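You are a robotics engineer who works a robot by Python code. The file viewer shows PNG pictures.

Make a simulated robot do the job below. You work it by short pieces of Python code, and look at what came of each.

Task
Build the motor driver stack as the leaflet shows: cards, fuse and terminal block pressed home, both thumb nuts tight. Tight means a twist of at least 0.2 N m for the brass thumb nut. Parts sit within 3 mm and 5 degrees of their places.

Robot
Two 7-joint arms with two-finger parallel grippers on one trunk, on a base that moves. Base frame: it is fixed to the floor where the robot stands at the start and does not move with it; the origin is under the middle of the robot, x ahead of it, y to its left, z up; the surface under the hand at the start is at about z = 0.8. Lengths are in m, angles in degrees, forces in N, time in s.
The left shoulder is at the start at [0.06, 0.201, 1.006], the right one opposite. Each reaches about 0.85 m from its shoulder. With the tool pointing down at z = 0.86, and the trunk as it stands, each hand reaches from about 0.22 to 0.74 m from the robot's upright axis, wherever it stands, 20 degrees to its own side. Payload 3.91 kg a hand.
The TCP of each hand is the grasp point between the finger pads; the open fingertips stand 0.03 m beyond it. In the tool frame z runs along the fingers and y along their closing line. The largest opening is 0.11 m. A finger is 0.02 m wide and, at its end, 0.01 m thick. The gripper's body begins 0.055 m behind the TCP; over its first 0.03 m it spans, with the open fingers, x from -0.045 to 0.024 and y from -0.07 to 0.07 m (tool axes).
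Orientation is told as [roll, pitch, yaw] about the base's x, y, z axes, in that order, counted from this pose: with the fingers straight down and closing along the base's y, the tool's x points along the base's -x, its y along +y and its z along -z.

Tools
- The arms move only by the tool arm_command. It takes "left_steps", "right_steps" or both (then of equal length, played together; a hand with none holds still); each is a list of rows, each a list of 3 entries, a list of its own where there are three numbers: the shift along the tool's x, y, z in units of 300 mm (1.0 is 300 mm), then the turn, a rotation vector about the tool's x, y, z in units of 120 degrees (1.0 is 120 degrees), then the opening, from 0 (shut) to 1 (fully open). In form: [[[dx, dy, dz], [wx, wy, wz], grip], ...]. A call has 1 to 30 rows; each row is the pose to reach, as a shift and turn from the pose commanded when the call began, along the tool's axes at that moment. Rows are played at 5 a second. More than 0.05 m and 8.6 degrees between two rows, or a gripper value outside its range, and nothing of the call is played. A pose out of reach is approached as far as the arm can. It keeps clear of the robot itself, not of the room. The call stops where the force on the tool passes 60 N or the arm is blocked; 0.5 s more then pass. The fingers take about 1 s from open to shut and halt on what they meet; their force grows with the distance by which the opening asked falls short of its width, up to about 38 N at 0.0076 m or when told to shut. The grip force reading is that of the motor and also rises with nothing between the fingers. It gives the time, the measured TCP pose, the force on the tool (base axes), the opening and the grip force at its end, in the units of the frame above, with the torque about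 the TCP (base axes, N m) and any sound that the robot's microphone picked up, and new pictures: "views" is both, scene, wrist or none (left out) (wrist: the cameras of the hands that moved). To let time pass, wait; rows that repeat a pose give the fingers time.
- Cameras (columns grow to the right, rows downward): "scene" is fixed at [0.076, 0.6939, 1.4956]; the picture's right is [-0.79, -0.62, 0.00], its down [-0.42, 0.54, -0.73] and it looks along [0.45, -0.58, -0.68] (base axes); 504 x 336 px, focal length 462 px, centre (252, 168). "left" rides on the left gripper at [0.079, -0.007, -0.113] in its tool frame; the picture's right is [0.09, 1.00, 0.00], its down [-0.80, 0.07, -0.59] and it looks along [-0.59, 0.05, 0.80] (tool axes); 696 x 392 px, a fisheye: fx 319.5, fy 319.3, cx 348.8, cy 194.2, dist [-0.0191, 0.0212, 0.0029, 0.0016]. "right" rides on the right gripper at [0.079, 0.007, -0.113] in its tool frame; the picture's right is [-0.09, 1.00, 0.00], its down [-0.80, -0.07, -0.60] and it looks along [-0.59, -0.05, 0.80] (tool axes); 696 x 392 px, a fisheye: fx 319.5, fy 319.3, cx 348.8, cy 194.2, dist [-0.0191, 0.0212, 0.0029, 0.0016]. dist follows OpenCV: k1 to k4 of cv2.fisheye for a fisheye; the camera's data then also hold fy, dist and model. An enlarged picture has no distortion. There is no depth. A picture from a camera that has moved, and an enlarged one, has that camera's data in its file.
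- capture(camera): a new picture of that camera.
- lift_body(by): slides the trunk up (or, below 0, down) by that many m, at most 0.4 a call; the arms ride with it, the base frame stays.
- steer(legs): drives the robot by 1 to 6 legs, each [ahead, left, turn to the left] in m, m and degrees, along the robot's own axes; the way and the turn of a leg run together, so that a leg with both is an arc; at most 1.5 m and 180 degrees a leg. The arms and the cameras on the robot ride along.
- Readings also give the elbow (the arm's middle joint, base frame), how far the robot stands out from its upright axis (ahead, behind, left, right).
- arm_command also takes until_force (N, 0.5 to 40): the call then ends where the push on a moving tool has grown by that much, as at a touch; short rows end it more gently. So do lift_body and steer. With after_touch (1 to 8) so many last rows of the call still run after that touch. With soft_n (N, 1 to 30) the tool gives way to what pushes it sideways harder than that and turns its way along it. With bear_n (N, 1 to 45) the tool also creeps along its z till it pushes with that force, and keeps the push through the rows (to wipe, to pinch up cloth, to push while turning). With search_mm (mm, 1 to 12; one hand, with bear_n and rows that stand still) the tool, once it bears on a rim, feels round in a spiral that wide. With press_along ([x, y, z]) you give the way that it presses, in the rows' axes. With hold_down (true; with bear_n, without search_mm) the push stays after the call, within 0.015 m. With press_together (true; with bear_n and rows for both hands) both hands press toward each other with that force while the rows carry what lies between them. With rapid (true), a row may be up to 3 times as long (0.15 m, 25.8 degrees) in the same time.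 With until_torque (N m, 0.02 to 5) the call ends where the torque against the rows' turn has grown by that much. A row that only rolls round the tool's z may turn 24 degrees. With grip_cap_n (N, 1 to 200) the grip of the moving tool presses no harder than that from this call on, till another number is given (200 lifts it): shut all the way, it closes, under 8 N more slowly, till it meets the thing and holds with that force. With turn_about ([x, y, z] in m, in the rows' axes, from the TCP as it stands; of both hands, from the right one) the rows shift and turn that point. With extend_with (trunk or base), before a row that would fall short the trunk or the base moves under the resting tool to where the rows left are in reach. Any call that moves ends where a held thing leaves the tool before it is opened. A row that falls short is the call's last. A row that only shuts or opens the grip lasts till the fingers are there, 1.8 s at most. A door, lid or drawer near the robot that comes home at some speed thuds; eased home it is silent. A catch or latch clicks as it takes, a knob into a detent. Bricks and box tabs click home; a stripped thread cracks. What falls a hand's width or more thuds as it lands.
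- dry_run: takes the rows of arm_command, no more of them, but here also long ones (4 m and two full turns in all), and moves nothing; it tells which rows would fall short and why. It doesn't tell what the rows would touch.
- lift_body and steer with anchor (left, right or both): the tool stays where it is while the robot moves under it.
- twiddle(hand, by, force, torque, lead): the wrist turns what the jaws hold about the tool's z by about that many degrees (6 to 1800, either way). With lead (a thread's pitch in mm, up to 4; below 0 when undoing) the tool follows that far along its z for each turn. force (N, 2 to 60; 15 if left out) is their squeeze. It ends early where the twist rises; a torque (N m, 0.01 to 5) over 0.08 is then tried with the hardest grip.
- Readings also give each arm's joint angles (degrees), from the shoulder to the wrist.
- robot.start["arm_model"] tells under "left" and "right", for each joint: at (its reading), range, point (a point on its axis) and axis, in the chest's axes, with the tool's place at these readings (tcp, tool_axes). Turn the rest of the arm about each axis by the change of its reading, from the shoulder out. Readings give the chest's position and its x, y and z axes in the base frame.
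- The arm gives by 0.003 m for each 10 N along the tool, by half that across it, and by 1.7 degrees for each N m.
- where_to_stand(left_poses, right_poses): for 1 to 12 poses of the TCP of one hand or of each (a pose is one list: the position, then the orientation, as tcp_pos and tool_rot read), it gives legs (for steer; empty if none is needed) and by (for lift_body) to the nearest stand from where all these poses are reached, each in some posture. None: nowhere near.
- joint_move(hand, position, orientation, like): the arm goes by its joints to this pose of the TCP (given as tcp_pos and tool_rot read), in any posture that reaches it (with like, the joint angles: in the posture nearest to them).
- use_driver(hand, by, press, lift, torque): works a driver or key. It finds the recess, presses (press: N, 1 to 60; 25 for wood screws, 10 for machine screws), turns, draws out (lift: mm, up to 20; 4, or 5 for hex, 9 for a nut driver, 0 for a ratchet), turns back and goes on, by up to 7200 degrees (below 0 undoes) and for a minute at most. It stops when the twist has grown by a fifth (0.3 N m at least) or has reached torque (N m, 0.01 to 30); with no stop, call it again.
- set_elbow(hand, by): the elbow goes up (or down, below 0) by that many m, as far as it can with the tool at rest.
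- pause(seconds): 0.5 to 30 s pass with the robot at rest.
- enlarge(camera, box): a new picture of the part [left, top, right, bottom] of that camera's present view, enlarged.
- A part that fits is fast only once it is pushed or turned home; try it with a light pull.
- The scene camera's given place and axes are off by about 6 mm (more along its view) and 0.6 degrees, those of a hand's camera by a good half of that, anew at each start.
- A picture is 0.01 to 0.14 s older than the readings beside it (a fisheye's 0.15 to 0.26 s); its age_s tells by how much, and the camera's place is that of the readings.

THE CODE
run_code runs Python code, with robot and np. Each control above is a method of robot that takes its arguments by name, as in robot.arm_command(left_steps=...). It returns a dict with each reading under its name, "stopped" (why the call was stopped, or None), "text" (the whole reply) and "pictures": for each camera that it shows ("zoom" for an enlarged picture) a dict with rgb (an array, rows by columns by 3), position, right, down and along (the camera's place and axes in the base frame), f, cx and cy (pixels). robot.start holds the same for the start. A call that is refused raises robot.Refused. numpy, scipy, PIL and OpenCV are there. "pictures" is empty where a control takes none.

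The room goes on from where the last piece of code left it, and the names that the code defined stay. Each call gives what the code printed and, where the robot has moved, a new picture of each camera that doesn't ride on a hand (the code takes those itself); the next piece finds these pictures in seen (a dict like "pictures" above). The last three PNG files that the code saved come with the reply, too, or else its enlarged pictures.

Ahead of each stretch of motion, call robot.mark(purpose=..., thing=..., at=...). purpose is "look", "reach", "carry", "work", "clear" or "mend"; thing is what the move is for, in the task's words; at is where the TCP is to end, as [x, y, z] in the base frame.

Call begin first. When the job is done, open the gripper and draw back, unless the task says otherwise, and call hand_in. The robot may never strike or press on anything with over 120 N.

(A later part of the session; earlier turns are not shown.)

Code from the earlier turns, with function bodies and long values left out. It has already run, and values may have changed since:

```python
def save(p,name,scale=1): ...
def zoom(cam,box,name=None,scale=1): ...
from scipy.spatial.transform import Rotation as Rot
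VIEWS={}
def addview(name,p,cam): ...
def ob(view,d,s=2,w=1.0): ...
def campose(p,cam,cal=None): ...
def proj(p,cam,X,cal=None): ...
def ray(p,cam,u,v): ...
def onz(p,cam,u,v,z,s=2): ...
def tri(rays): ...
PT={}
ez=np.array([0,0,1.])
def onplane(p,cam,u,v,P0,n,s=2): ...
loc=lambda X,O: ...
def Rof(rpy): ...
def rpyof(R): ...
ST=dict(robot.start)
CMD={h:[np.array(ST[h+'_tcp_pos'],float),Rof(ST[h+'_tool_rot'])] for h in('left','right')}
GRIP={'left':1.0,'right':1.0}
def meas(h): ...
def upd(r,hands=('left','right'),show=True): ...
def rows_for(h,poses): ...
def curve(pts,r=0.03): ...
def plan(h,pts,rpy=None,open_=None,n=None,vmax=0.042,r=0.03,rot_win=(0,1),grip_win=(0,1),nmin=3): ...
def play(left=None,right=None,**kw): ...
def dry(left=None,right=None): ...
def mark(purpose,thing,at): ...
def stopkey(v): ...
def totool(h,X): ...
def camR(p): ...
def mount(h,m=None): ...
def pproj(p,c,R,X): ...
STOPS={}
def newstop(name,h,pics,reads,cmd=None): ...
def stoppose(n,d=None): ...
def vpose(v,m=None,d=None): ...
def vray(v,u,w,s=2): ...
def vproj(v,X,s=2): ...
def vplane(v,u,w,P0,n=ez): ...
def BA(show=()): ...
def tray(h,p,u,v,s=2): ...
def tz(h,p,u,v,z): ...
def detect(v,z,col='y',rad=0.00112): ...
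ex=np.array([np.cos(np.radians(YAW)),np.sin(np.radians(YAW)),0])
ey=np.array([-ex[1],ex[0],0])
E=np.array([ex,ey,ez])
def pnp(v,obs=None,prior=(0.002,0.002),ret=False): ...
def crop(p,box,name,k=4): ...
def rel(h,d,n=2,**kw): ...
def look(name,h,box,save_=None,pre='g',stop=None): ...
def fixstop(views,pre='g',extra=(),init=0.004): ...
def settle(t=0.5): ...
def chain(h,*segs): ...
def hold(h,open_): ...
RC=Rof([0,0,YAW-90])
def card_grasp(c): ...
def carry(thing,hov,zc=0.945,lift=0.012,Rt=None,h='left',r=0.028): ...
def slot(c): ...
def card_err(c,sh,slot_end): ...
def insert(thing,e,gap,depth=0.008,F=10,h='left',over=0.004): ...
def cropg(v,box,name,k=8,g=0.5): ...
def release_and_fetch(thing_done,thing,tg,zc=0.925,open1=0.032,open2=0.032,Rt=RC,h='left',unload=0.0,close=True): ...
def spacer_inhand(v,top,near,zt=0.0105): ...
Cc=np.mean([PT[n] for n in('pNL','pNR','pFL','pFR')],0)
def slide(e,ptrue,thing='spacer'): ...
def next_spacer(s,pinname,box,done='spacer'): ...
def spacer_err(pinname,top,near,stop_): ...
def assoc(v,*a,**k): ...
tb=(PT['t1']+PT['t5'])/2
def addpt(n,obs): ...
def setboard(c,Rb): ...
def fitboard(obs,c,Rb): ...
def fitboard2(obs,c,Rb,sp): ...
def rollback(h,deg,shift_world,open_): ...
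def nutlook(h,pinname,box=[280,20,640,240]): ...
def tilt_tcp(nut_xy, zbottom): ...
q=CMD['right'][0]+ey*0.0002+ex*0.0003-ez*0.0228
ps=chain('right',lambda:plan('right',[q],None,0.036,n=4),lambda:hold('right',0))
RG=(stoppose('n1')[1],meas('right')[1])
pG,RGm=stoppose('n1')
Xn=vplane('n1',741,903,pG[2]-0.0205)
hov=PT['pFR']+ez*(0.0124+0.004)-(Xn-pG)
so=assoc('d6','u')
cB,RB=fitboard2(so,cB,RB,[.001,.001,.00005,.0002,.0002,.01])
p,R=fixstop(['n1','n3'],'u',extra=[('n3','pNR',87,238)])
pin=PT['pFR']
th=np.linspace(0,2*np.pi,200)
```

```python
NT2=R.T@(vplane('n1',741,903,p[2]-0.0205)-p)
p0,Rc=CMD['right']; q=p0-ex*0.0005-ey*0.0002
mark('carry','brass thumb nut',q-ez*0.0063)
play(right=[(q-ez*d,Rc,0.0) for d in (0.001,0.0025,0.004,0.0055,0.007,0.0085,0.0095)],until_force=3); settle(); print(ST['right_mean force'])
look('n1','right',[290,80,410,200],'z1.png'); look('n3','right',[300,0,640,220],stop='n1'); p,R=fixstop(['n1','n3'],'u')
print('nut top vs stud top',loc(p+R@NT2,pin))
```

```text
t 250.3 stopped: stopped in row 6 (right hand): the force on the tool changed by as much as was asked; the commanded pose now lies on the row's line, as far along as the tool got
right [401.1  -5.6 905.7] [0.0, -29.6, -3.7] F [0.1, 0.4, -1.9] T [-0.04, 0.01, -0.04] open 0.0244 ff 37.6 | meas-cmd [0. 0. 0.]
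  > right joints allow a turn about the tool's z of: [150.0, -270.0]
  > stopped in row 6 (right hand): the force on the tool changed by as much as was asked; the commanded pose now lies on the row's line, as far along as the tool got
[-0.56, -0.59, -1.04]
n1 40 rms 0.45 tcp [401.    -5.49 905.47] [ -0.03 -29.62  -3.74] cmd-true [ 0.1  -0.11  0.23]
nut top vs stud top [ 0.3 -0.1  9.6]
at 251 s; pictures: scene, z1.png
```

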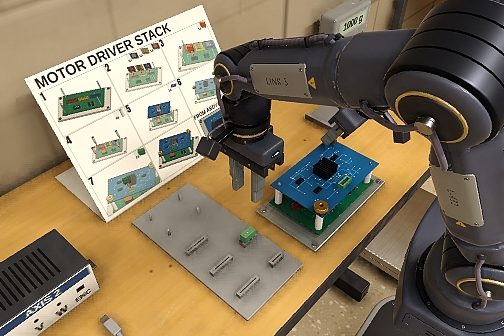

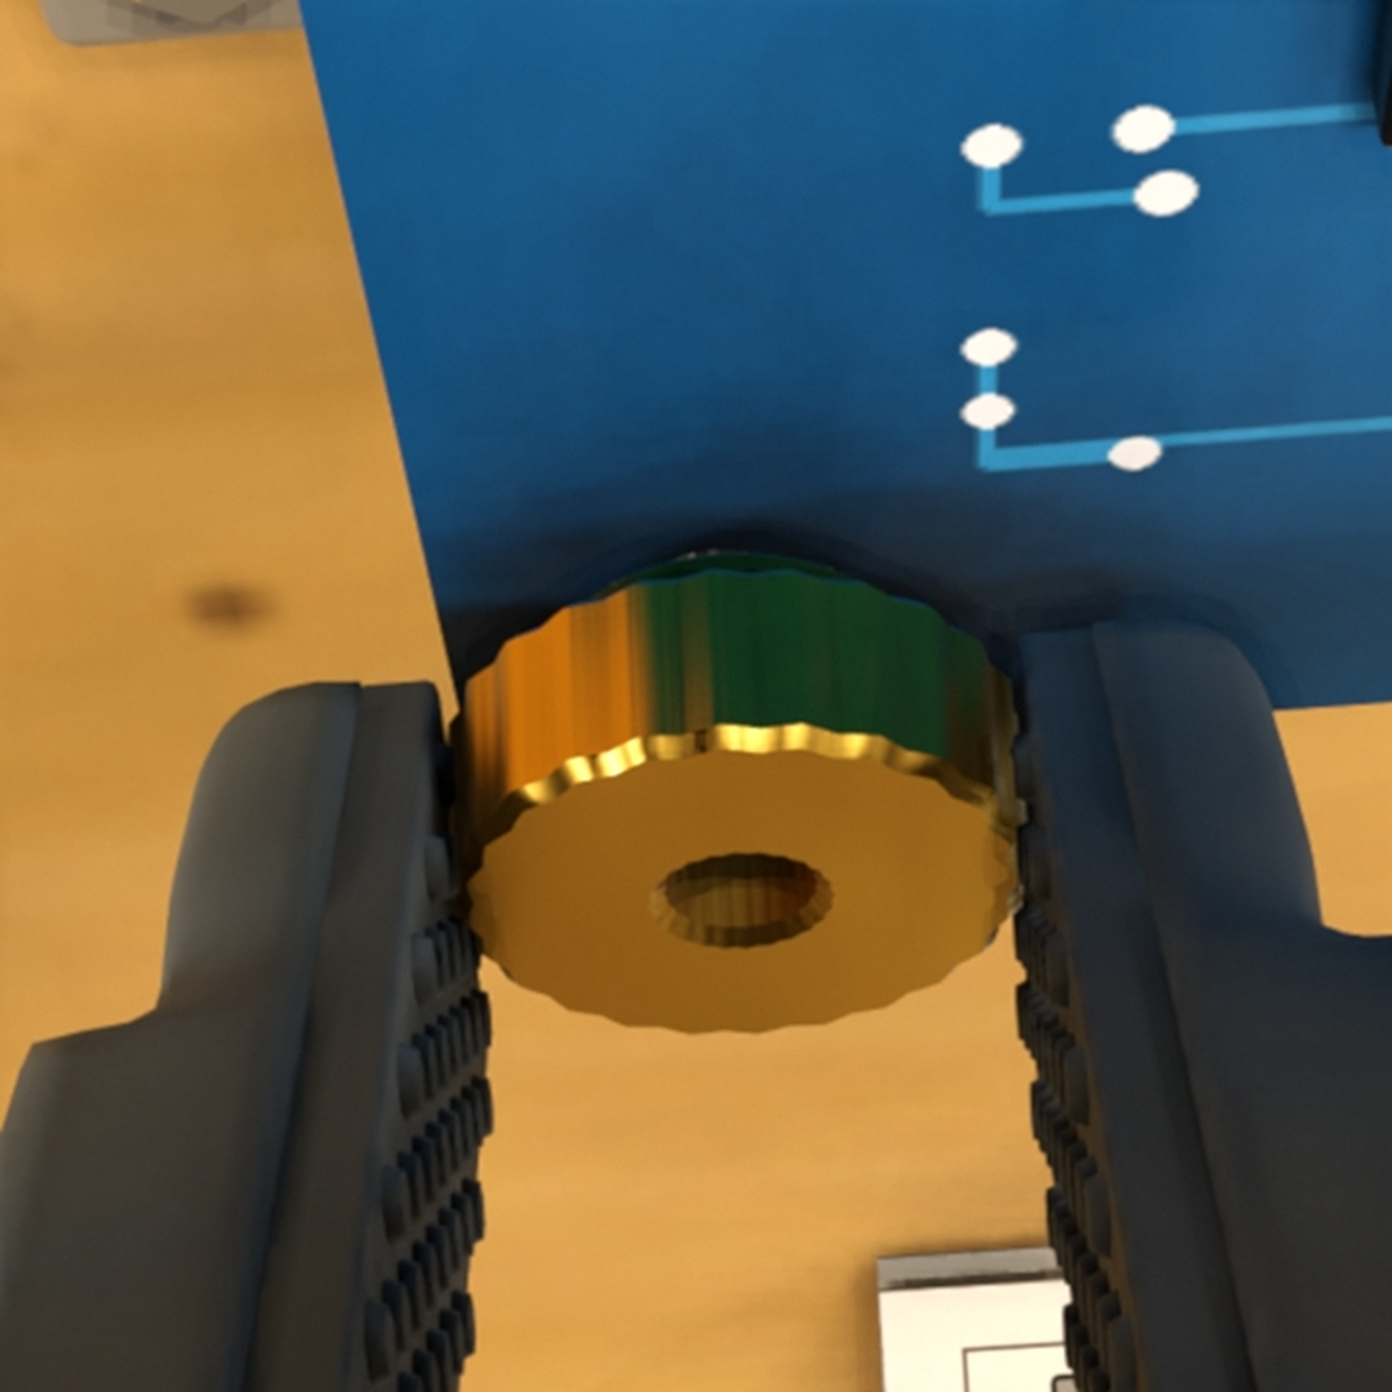

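```python
CMD['right']=[p.copy(),Rof([0,-29.8,-3.85])]
up=pin*[1,1,0]+ex*0.0002+ez*0.9048
mark('work','brass thumb nut',up-ez*0.004)
ps=chain('right',lambda:hold('right',0.036),lambda:plan('right',[up],Rof([0,0,30])))
play(right=ps); settle()
look('n3','right',[300,0,640,240]); p,R=fixstop(['n3'],'u'); print('tcp vs stud',loc(p,pin))
look('n1','right',[290,90,410,210],'z1.png',stop='n3')
look('d3','scene',[288,110,372,166],'z3.png');
```

```text
t 253.5 stopped: None
right [410.9  -5.4 905. ] [0.3, 0.0, 29.9] F [0.8, 0.5, -0.7] T [0.02, -0.04, 0.0] open 0.0364 ff 0.0 | meas-cmd [-0.2  0.7  0.2]
  > right joints allow a turn about the tool's z of: [220.0, -220.0]
n3 36 rms 0.71 tcp [411.36  -5.69 904.68] [ 0.4  -0.03 29.97] cmd-true [-0.22 -0.43  0.12]
tcp vs stud [ 0.4  0.4 29.3]
at 254 s; pictures: scene, z1.png, z3.png
```

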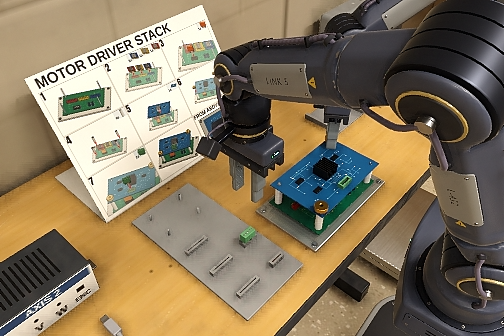

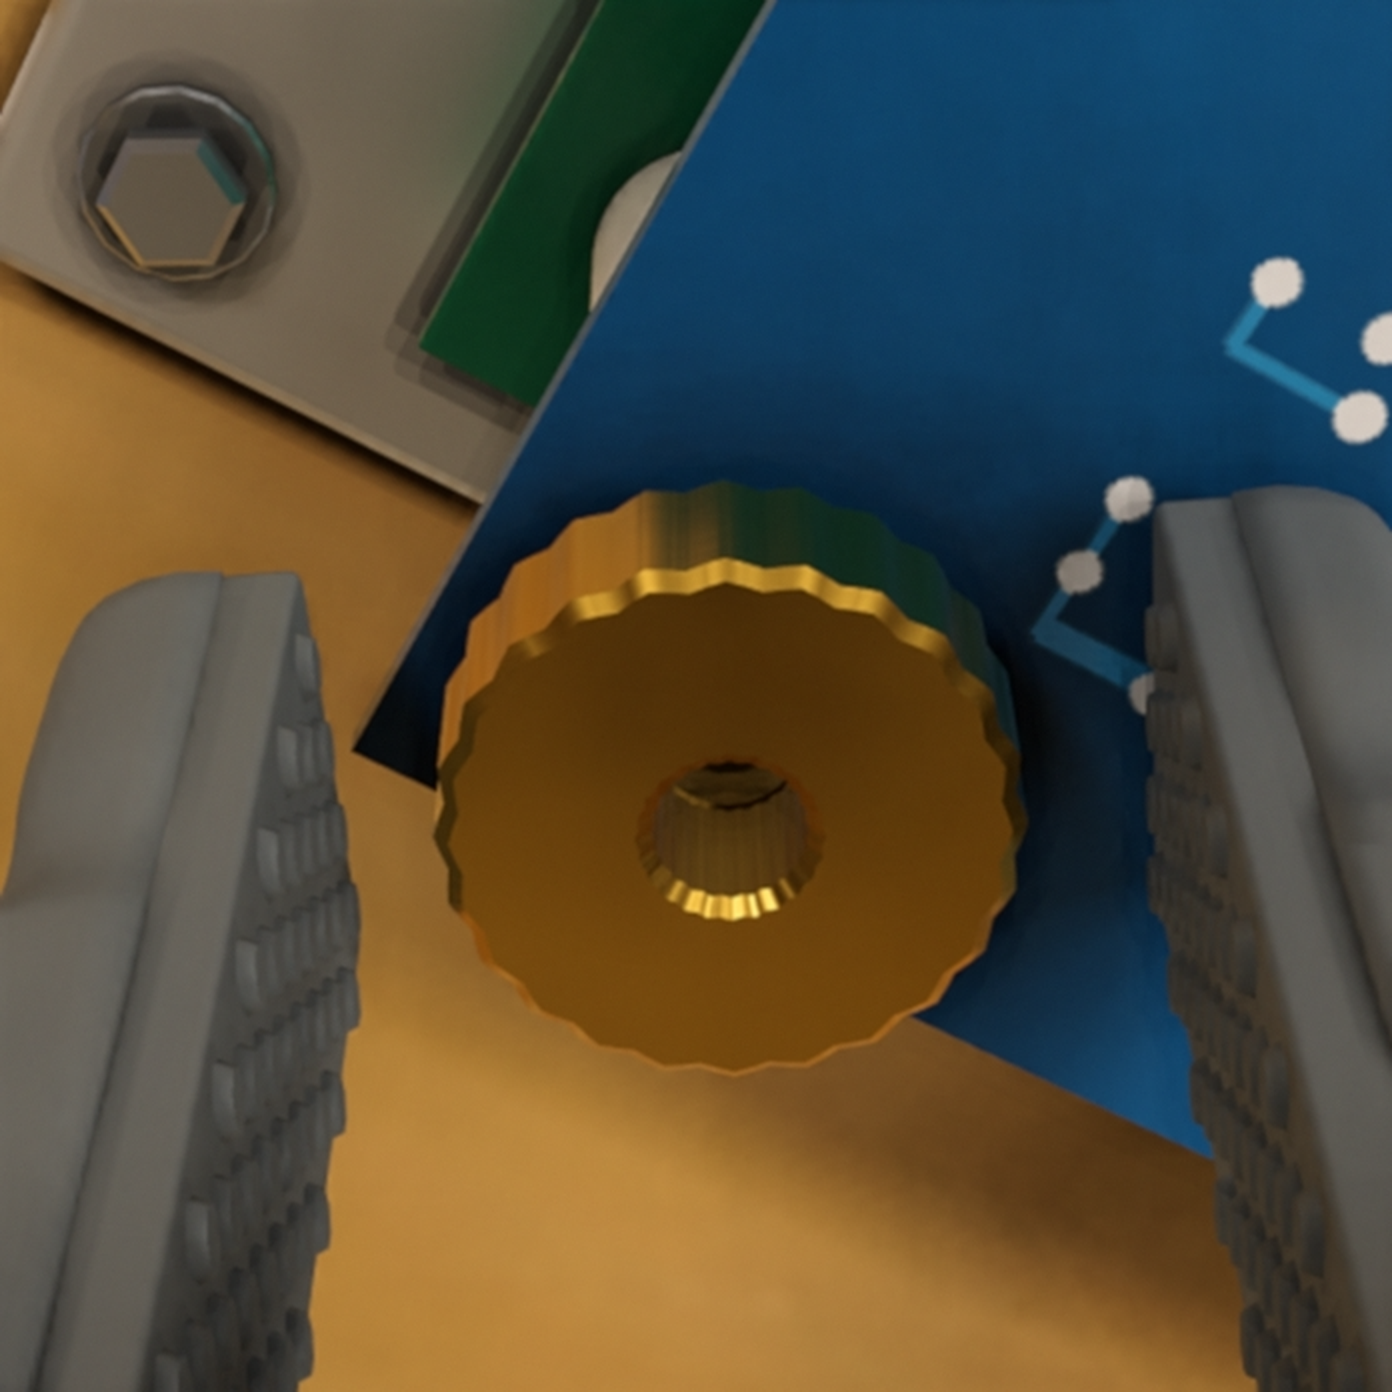

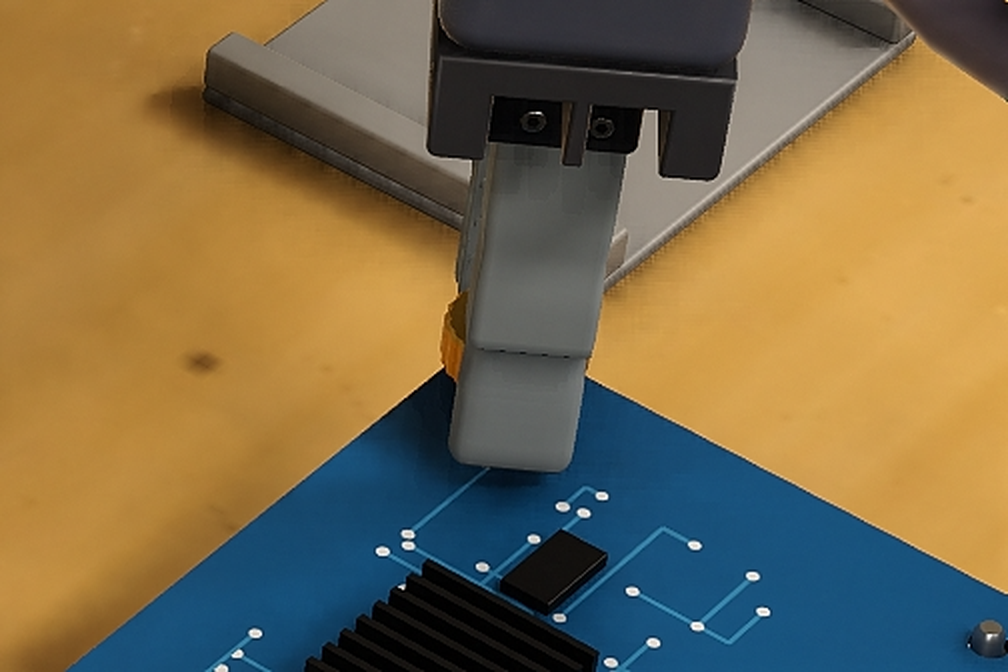

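```python
print('nut in tool',np.round(tz('right',VIEWS['n1']['p'],731,840,0.0197)*1000,2))
r=robot.twiddle(hand='right',by=1800,force=20,torque=0.3,lead=1.0); upd(r,['right'])
look('n1','right',[290,90,410,210],'z1.png')
look('d3','scene',[288,110,372,166],'z3.png');
```

```text
nut in tool [ 0.33 -0.53 19.7 ]
t 313.7 stopped: None
right [411.6  -6.8 902.3] [-0.8, 0.0, -170.8] F [-0.1, -0.5, -0.1] T [-0.03, 0.02, -0.03] open 0.0383 ff 0.0 | meas-cmd [ 0.5 -0.7 -2.5]
  > fingers rolled: 1100.0
  > strokes: 7
at 314 s; pictures: scene, z1.png, z3.png
```

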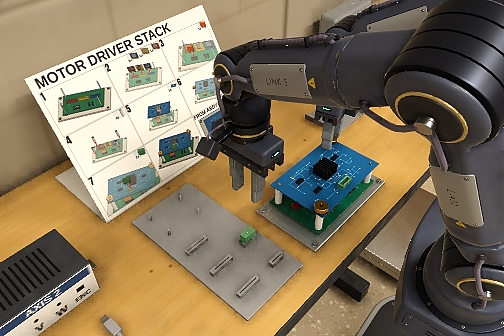

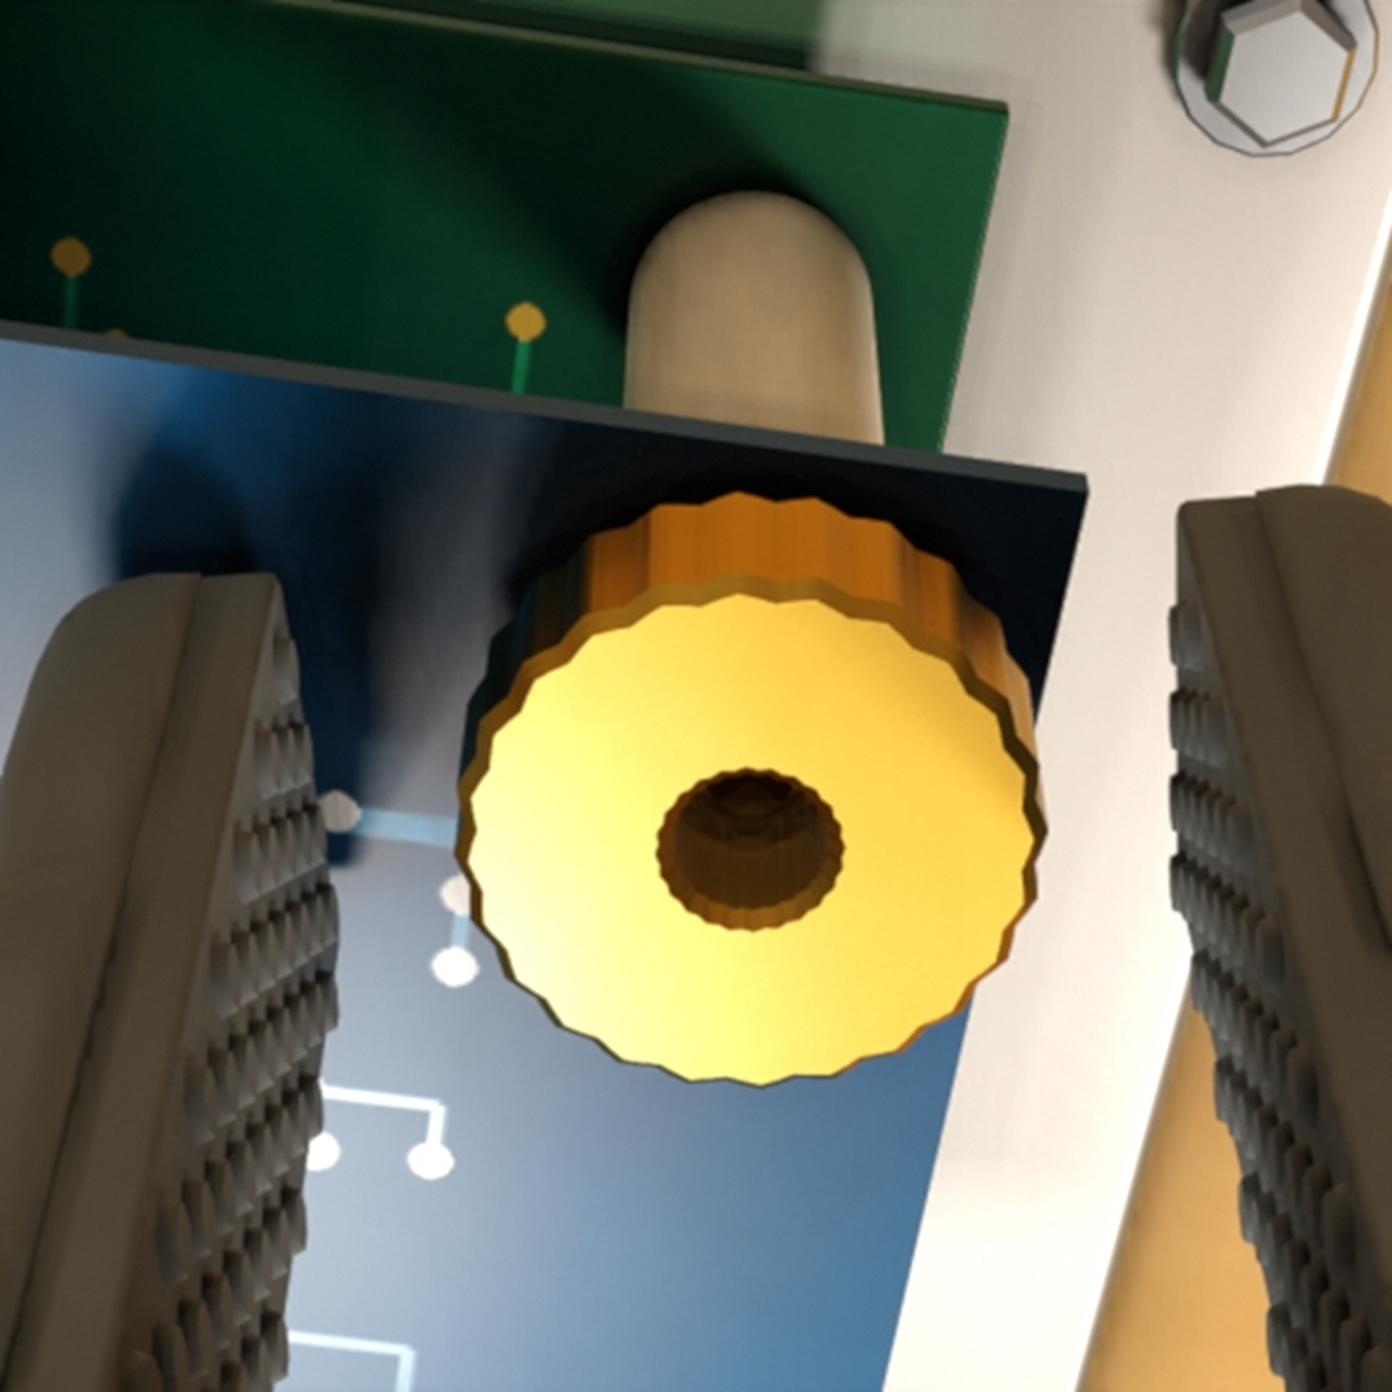

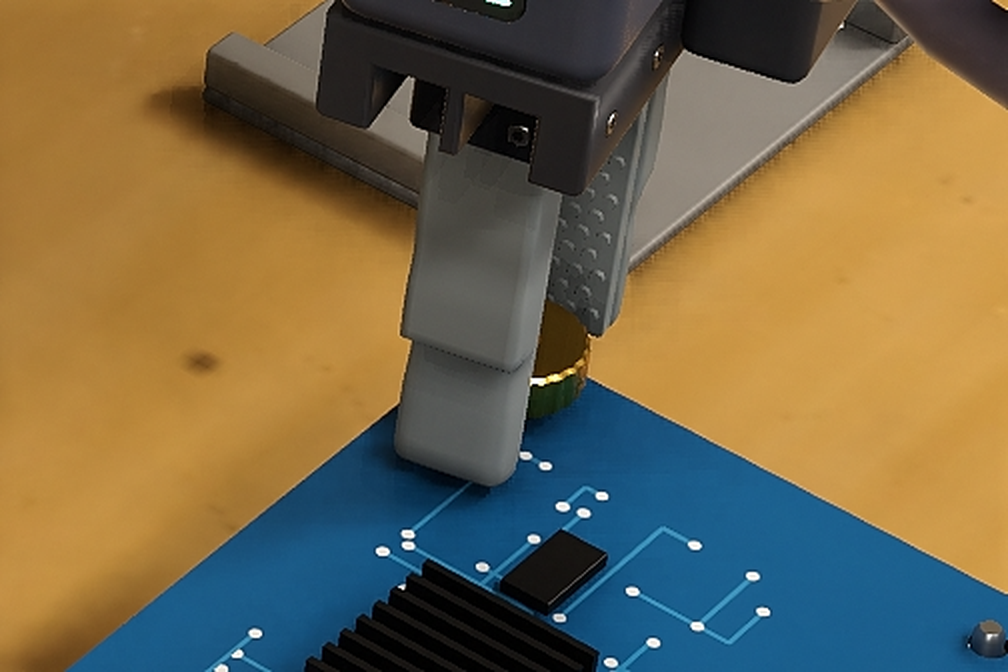

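```python
r=robot.twiddle(hand='right',by=900,force=20,torque=0.3,lead=1.0); upd(r,['right'])
look('n1','right',[290,90,410,210],'z1.png')
look('d3','scene',[288,110,372,166],'z3.png');
```

```text
t 381.9 stopped: the twist at the wrist rose to the torque asked for
right [411.6  -5.1 902.2] [0.1, 0.4, -93.2] F [-0.6, 0.0, -0.6] T [-0.03, 0.03, -0.02] open 0.0381 ff 0.0 | meas-cmd [ 0.5  1.  -2.6]
  > fingers rolled: 822.0
  > strokes: 7
  > stopped: the twist at the wrist rose to the torque asked for
at 382 s; pictures: scene, z1.png, z3.png
```

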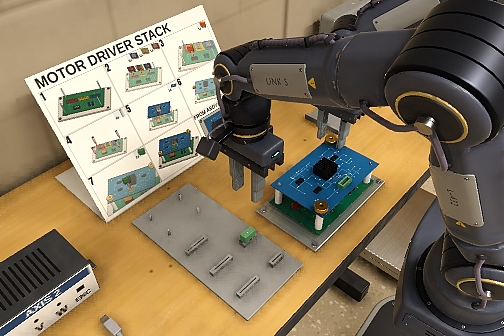

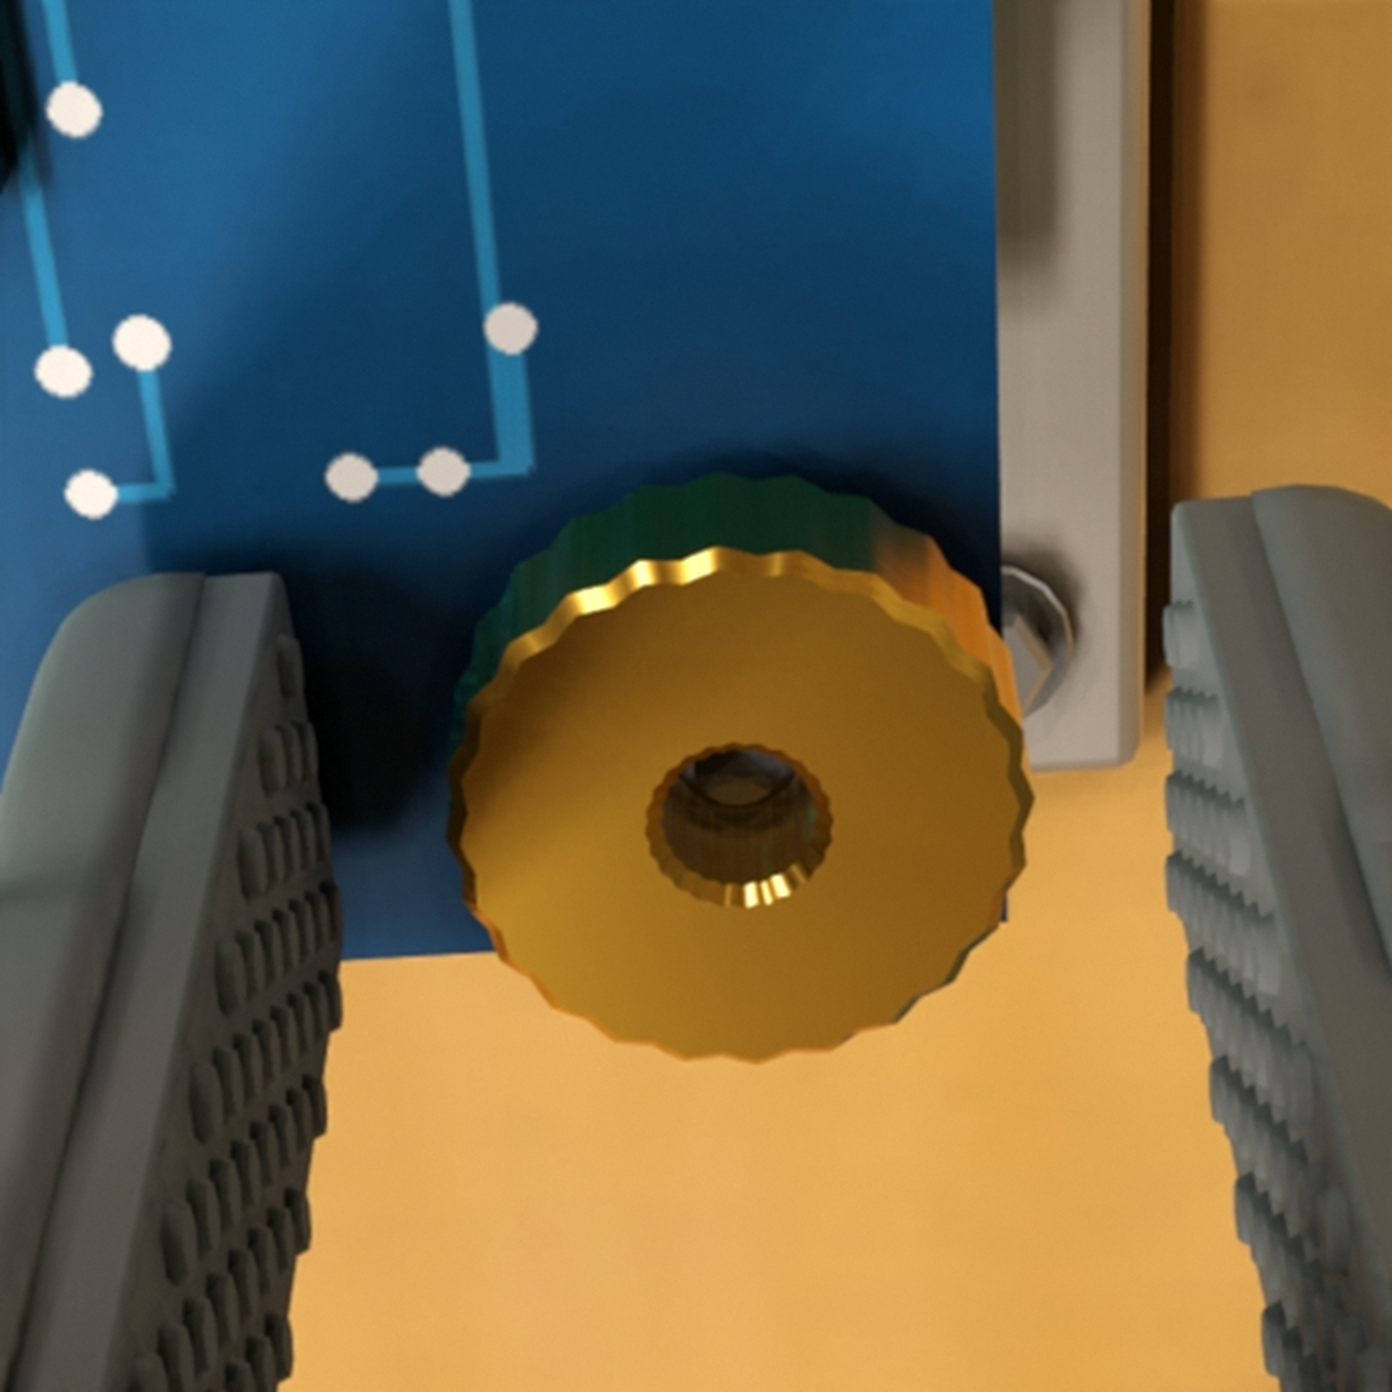

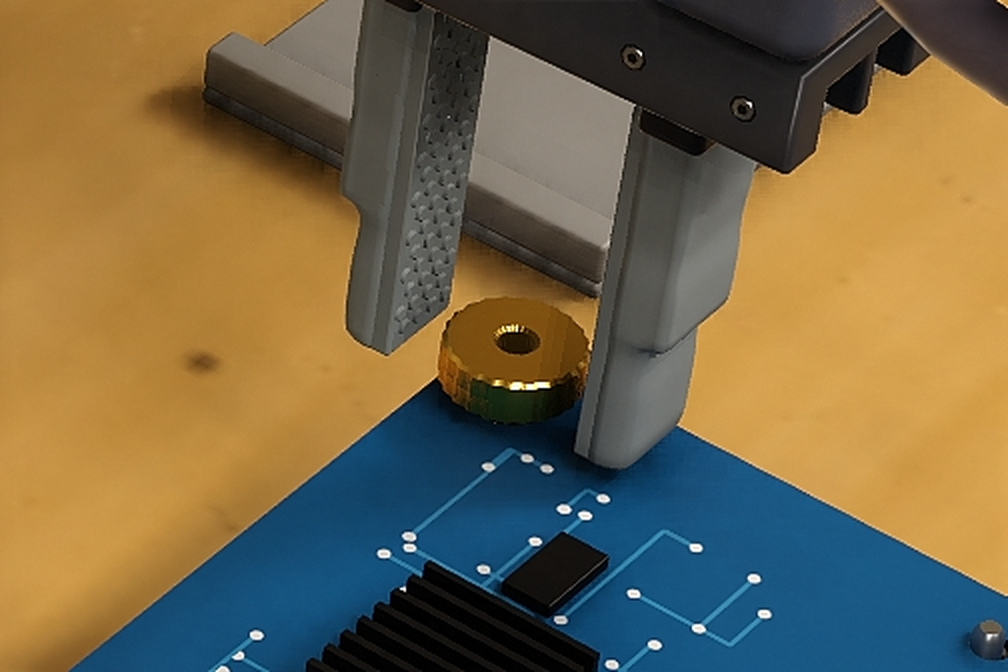

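```python
look('d6','scene',[262,130,392,217],'z2.png'); so=assoc('d6','u')
cB,RB=fitboard2(so,cB,RB,[.001,.001,.00005,.0002,.0002,.01]); setboard(cB,RB); print(loc(cB,Cc),np.round(Rot.from_matrix(E@RB).as_rotvec(degrees=True),2),pnp('d6',so))
look('n3','right',[60,0,400,240],'z1.png',stop='n1'); p,R=fixstop(['n1','n3'],'u')
X=tri([vray('n1',739,826),vray('d3',515,339)]); print('nut2 top over board',np.round((X-cB)[2]*1000,2),loc(X,pin))
print('by stud axis',loc(tri([vray('d3',515,339),(pin,ez)]),cB)[2],loc(tri([vray('n1',739,826),(pin,ez)]),cB)[2])
look('d4','scene',[280,175,364,231],'z3.png');
```

```text
[-0.5 -0.5 -5.1] [-0.03 -0.   -0.05] (41, array([-0., -0.]), array([0.07, 0.07]))
n1 35 rms 0.51 tcp [411.23  -6.25 902.39] [  0.13   0.46 -93.15] cmd-true [-0.1   0.14  2.41]
nut2 top over board 13.12 [0.3 0.6 6.4]
by stud axis 12.7 12.3
at 382 s; pictures: z2.png, z1.png, z3.png
```

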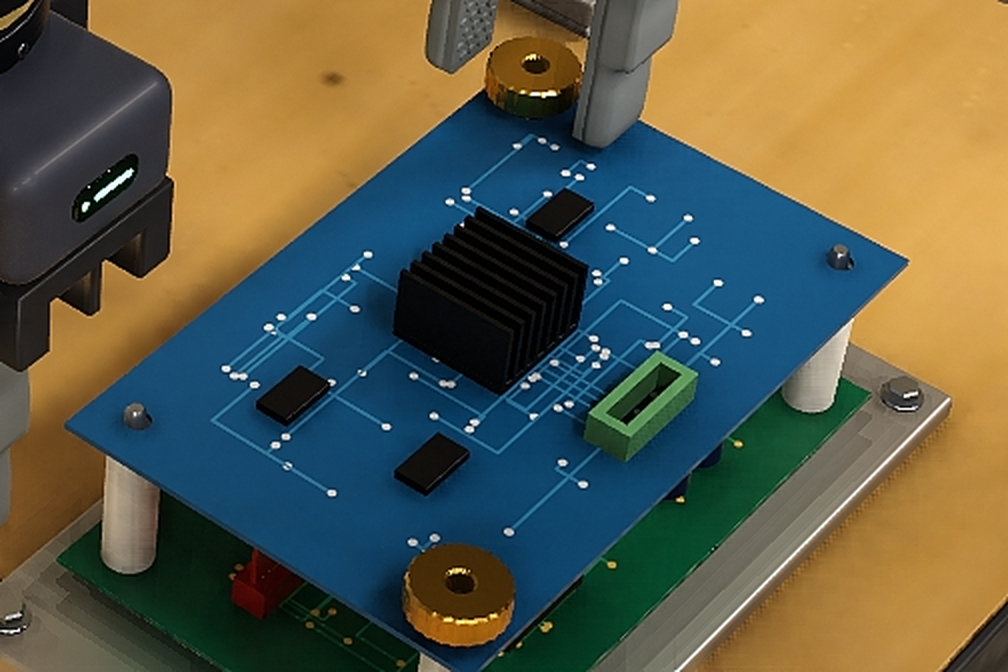

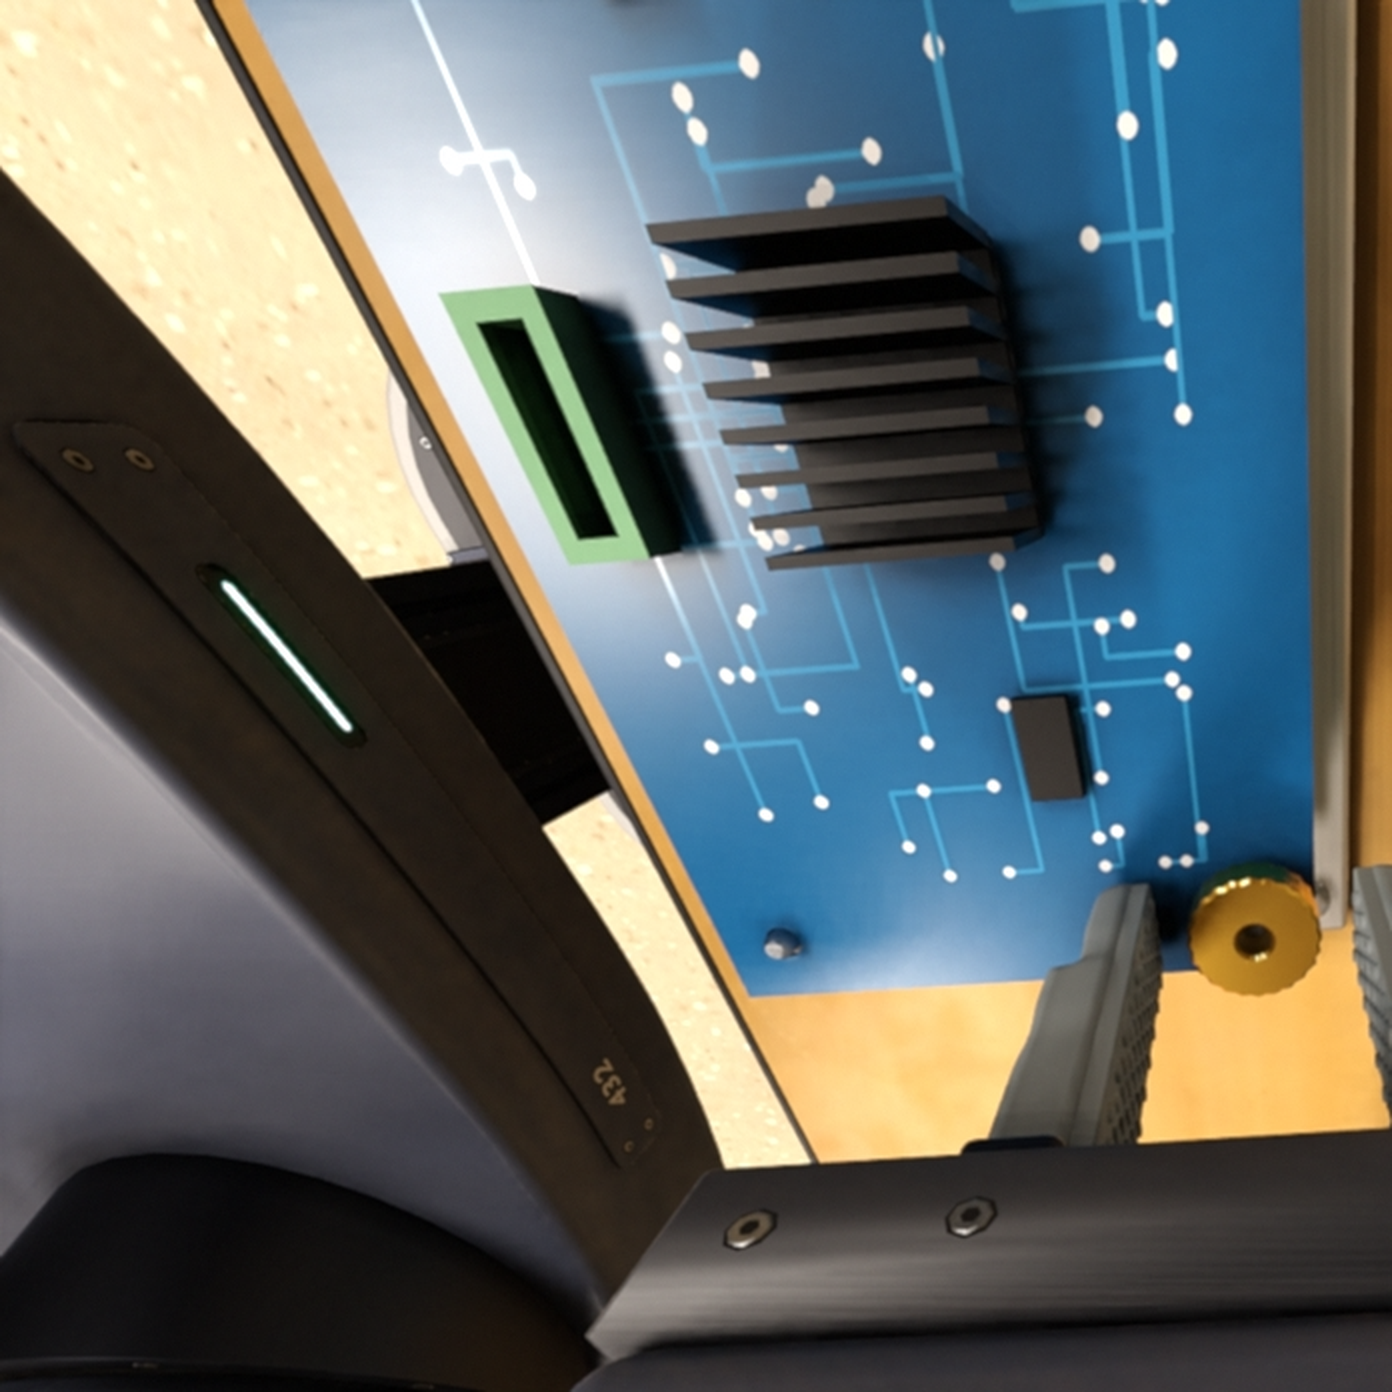

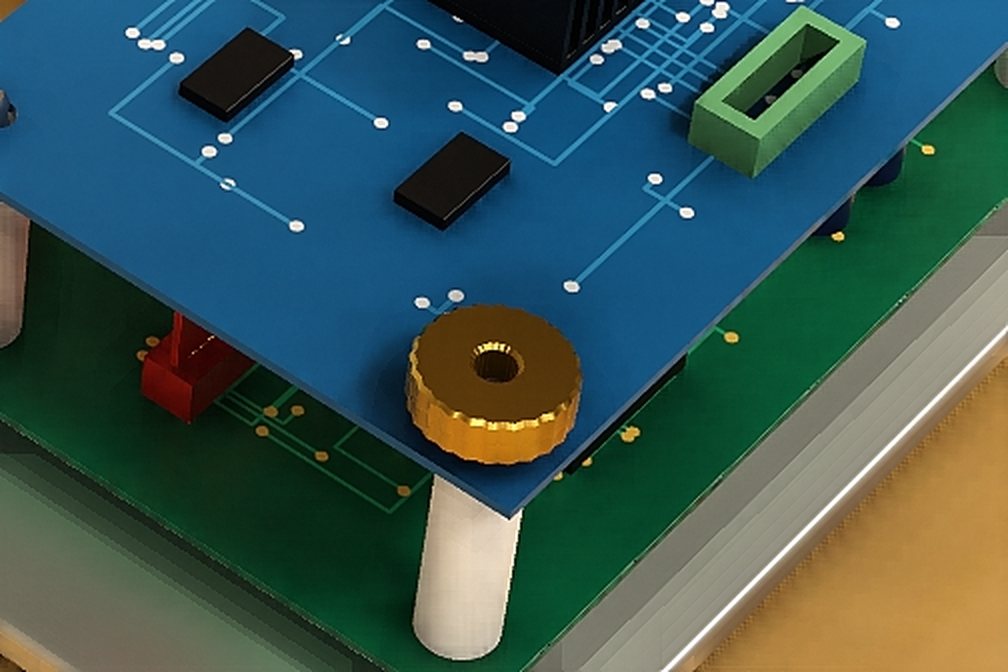

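```python
print('nut1',loc(tri([vray('d4',494,364),(PT['pNL'],ez)]),cB)[2])
look('s7','scene',[95,140,203,212],'z1.png')
look('t1v','left',[300,40,400,130],'z2.png')
look('t2v','scene',[205,210,289,266],'z3.png');
```

```text
nut1 12.3
at 382 s; pictures: z1.png, z2.png, z3.png
```

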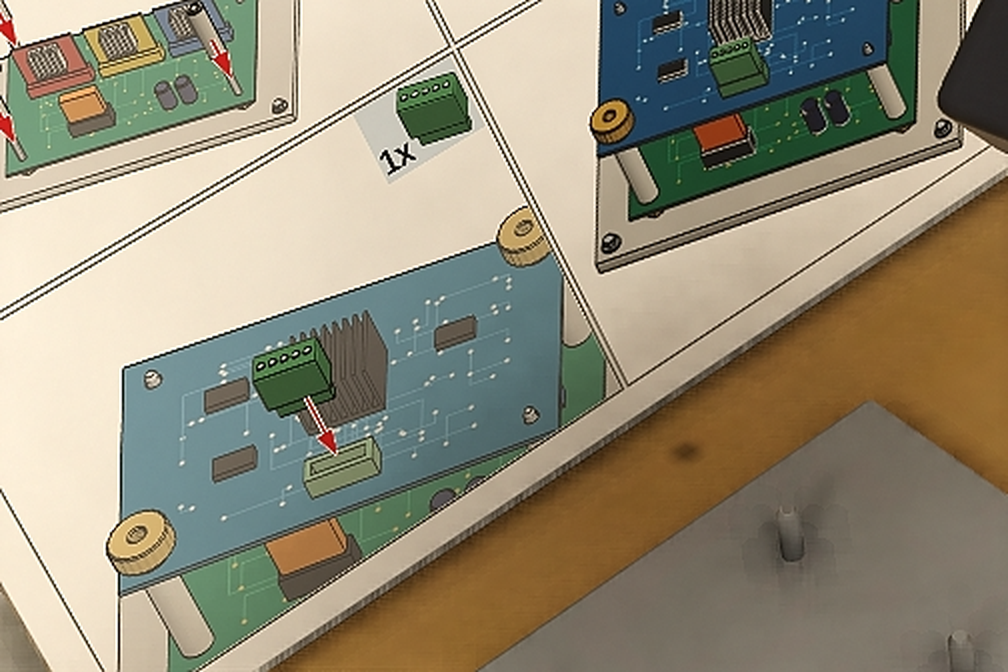

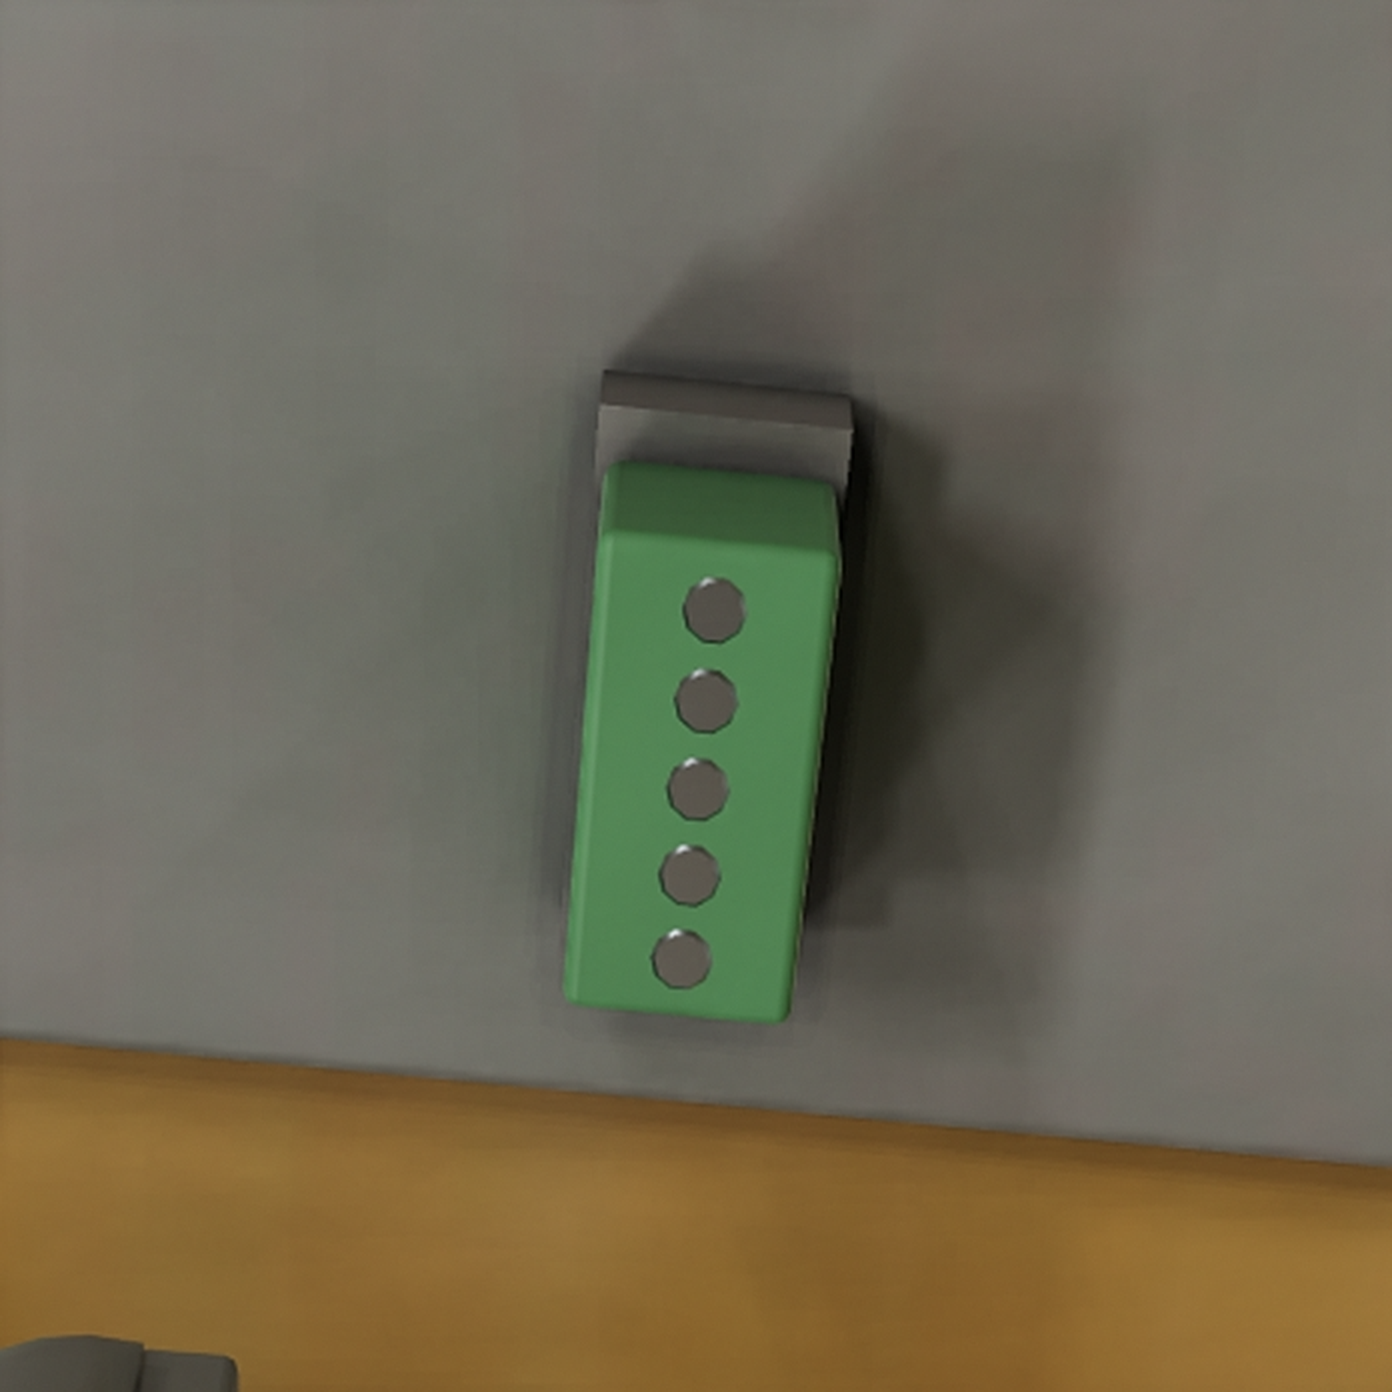

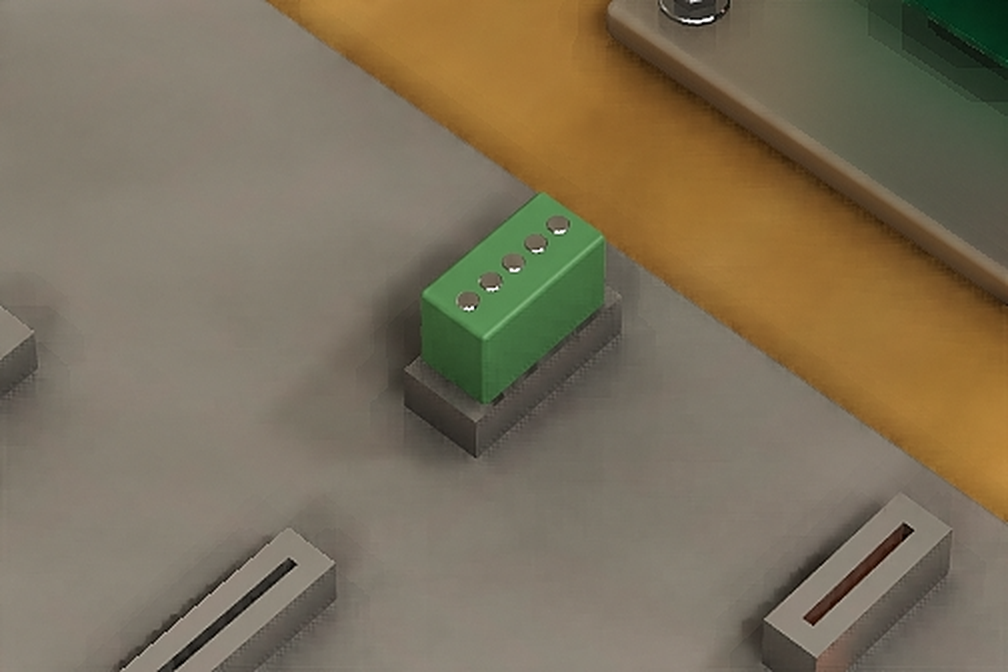

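```python
CMD['right']=[p.copy(),R.copy()]; GRIP['right']=0.038/0.11
away=np.array([0.44,-0.19,0.99]); mark('clear','brass thumb nut',away)
play(right=plan('right',[[p[0],p[1],0.955],away],Rof([0,0,-60]),0.06,r=0.025,rot_win=(.3,1),grip_win=(.3,1)))
look('t1v','left',[300,40,400,130]); pL,RL=fixstop(['t1v'],None,extra=[('t1v','t5',714,609),('t1v','t1',681,959)])
print('height',loc(vplane('t2v',484,403,tb+ey*.0135,ey),tb),loc(vplane('t2v',485,337,tb+ey*.0135,ey),tb))
CMD['left']=[pL.copy(),Rof([-0.2,0,-93.8])]
tg=tb*[1,1,0]+ez*0.848; mark('reach','terminal block',tg)
play(left=chain('left',lambda:plan('left',[tg],RC,0.028,vmax=0.03),lambda:hold('left',0))); settle()
look('e1','left',[300,70,400,200],'z1.png');
```

```text
t 384.4 stopped: None
right [ 443.1 -191.8  988. ] [0.0, 0.2, -59.6] F [-0.1, 0.3, -0.5] T [-0.03, 0.02, 0.02] open 0.0632 ff 0.2 | meas-cmd [ 3.1 -1.8 -2. ]
  > right joints allow a turn about the tool's z of: [160.0, -250.0]
t1v 2 rms 0.80 tcp [417.31 269.37 963.44] [ -0.38  -0.02 -93.89] cmd-true [-0.26 -0.31  1.56]
height [ -6.2  13.5 -16.5] [-6.5 13.5 -0.2]
t 387.0 stopped: None
left [417.4 268.4 849.9] [-0.3, -0.2, -94.2] F [1.1, 0.6, 0.2] T [0.02, -0.07, 0.07] open 0.0129 ff 37.6 | meas-cmd [ 0.4 -0.7  1.9]
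  > left joints allow a turn about the tool's z of: [110.0, -330.0]
at 388 s; pictures: scene, z1.png
```

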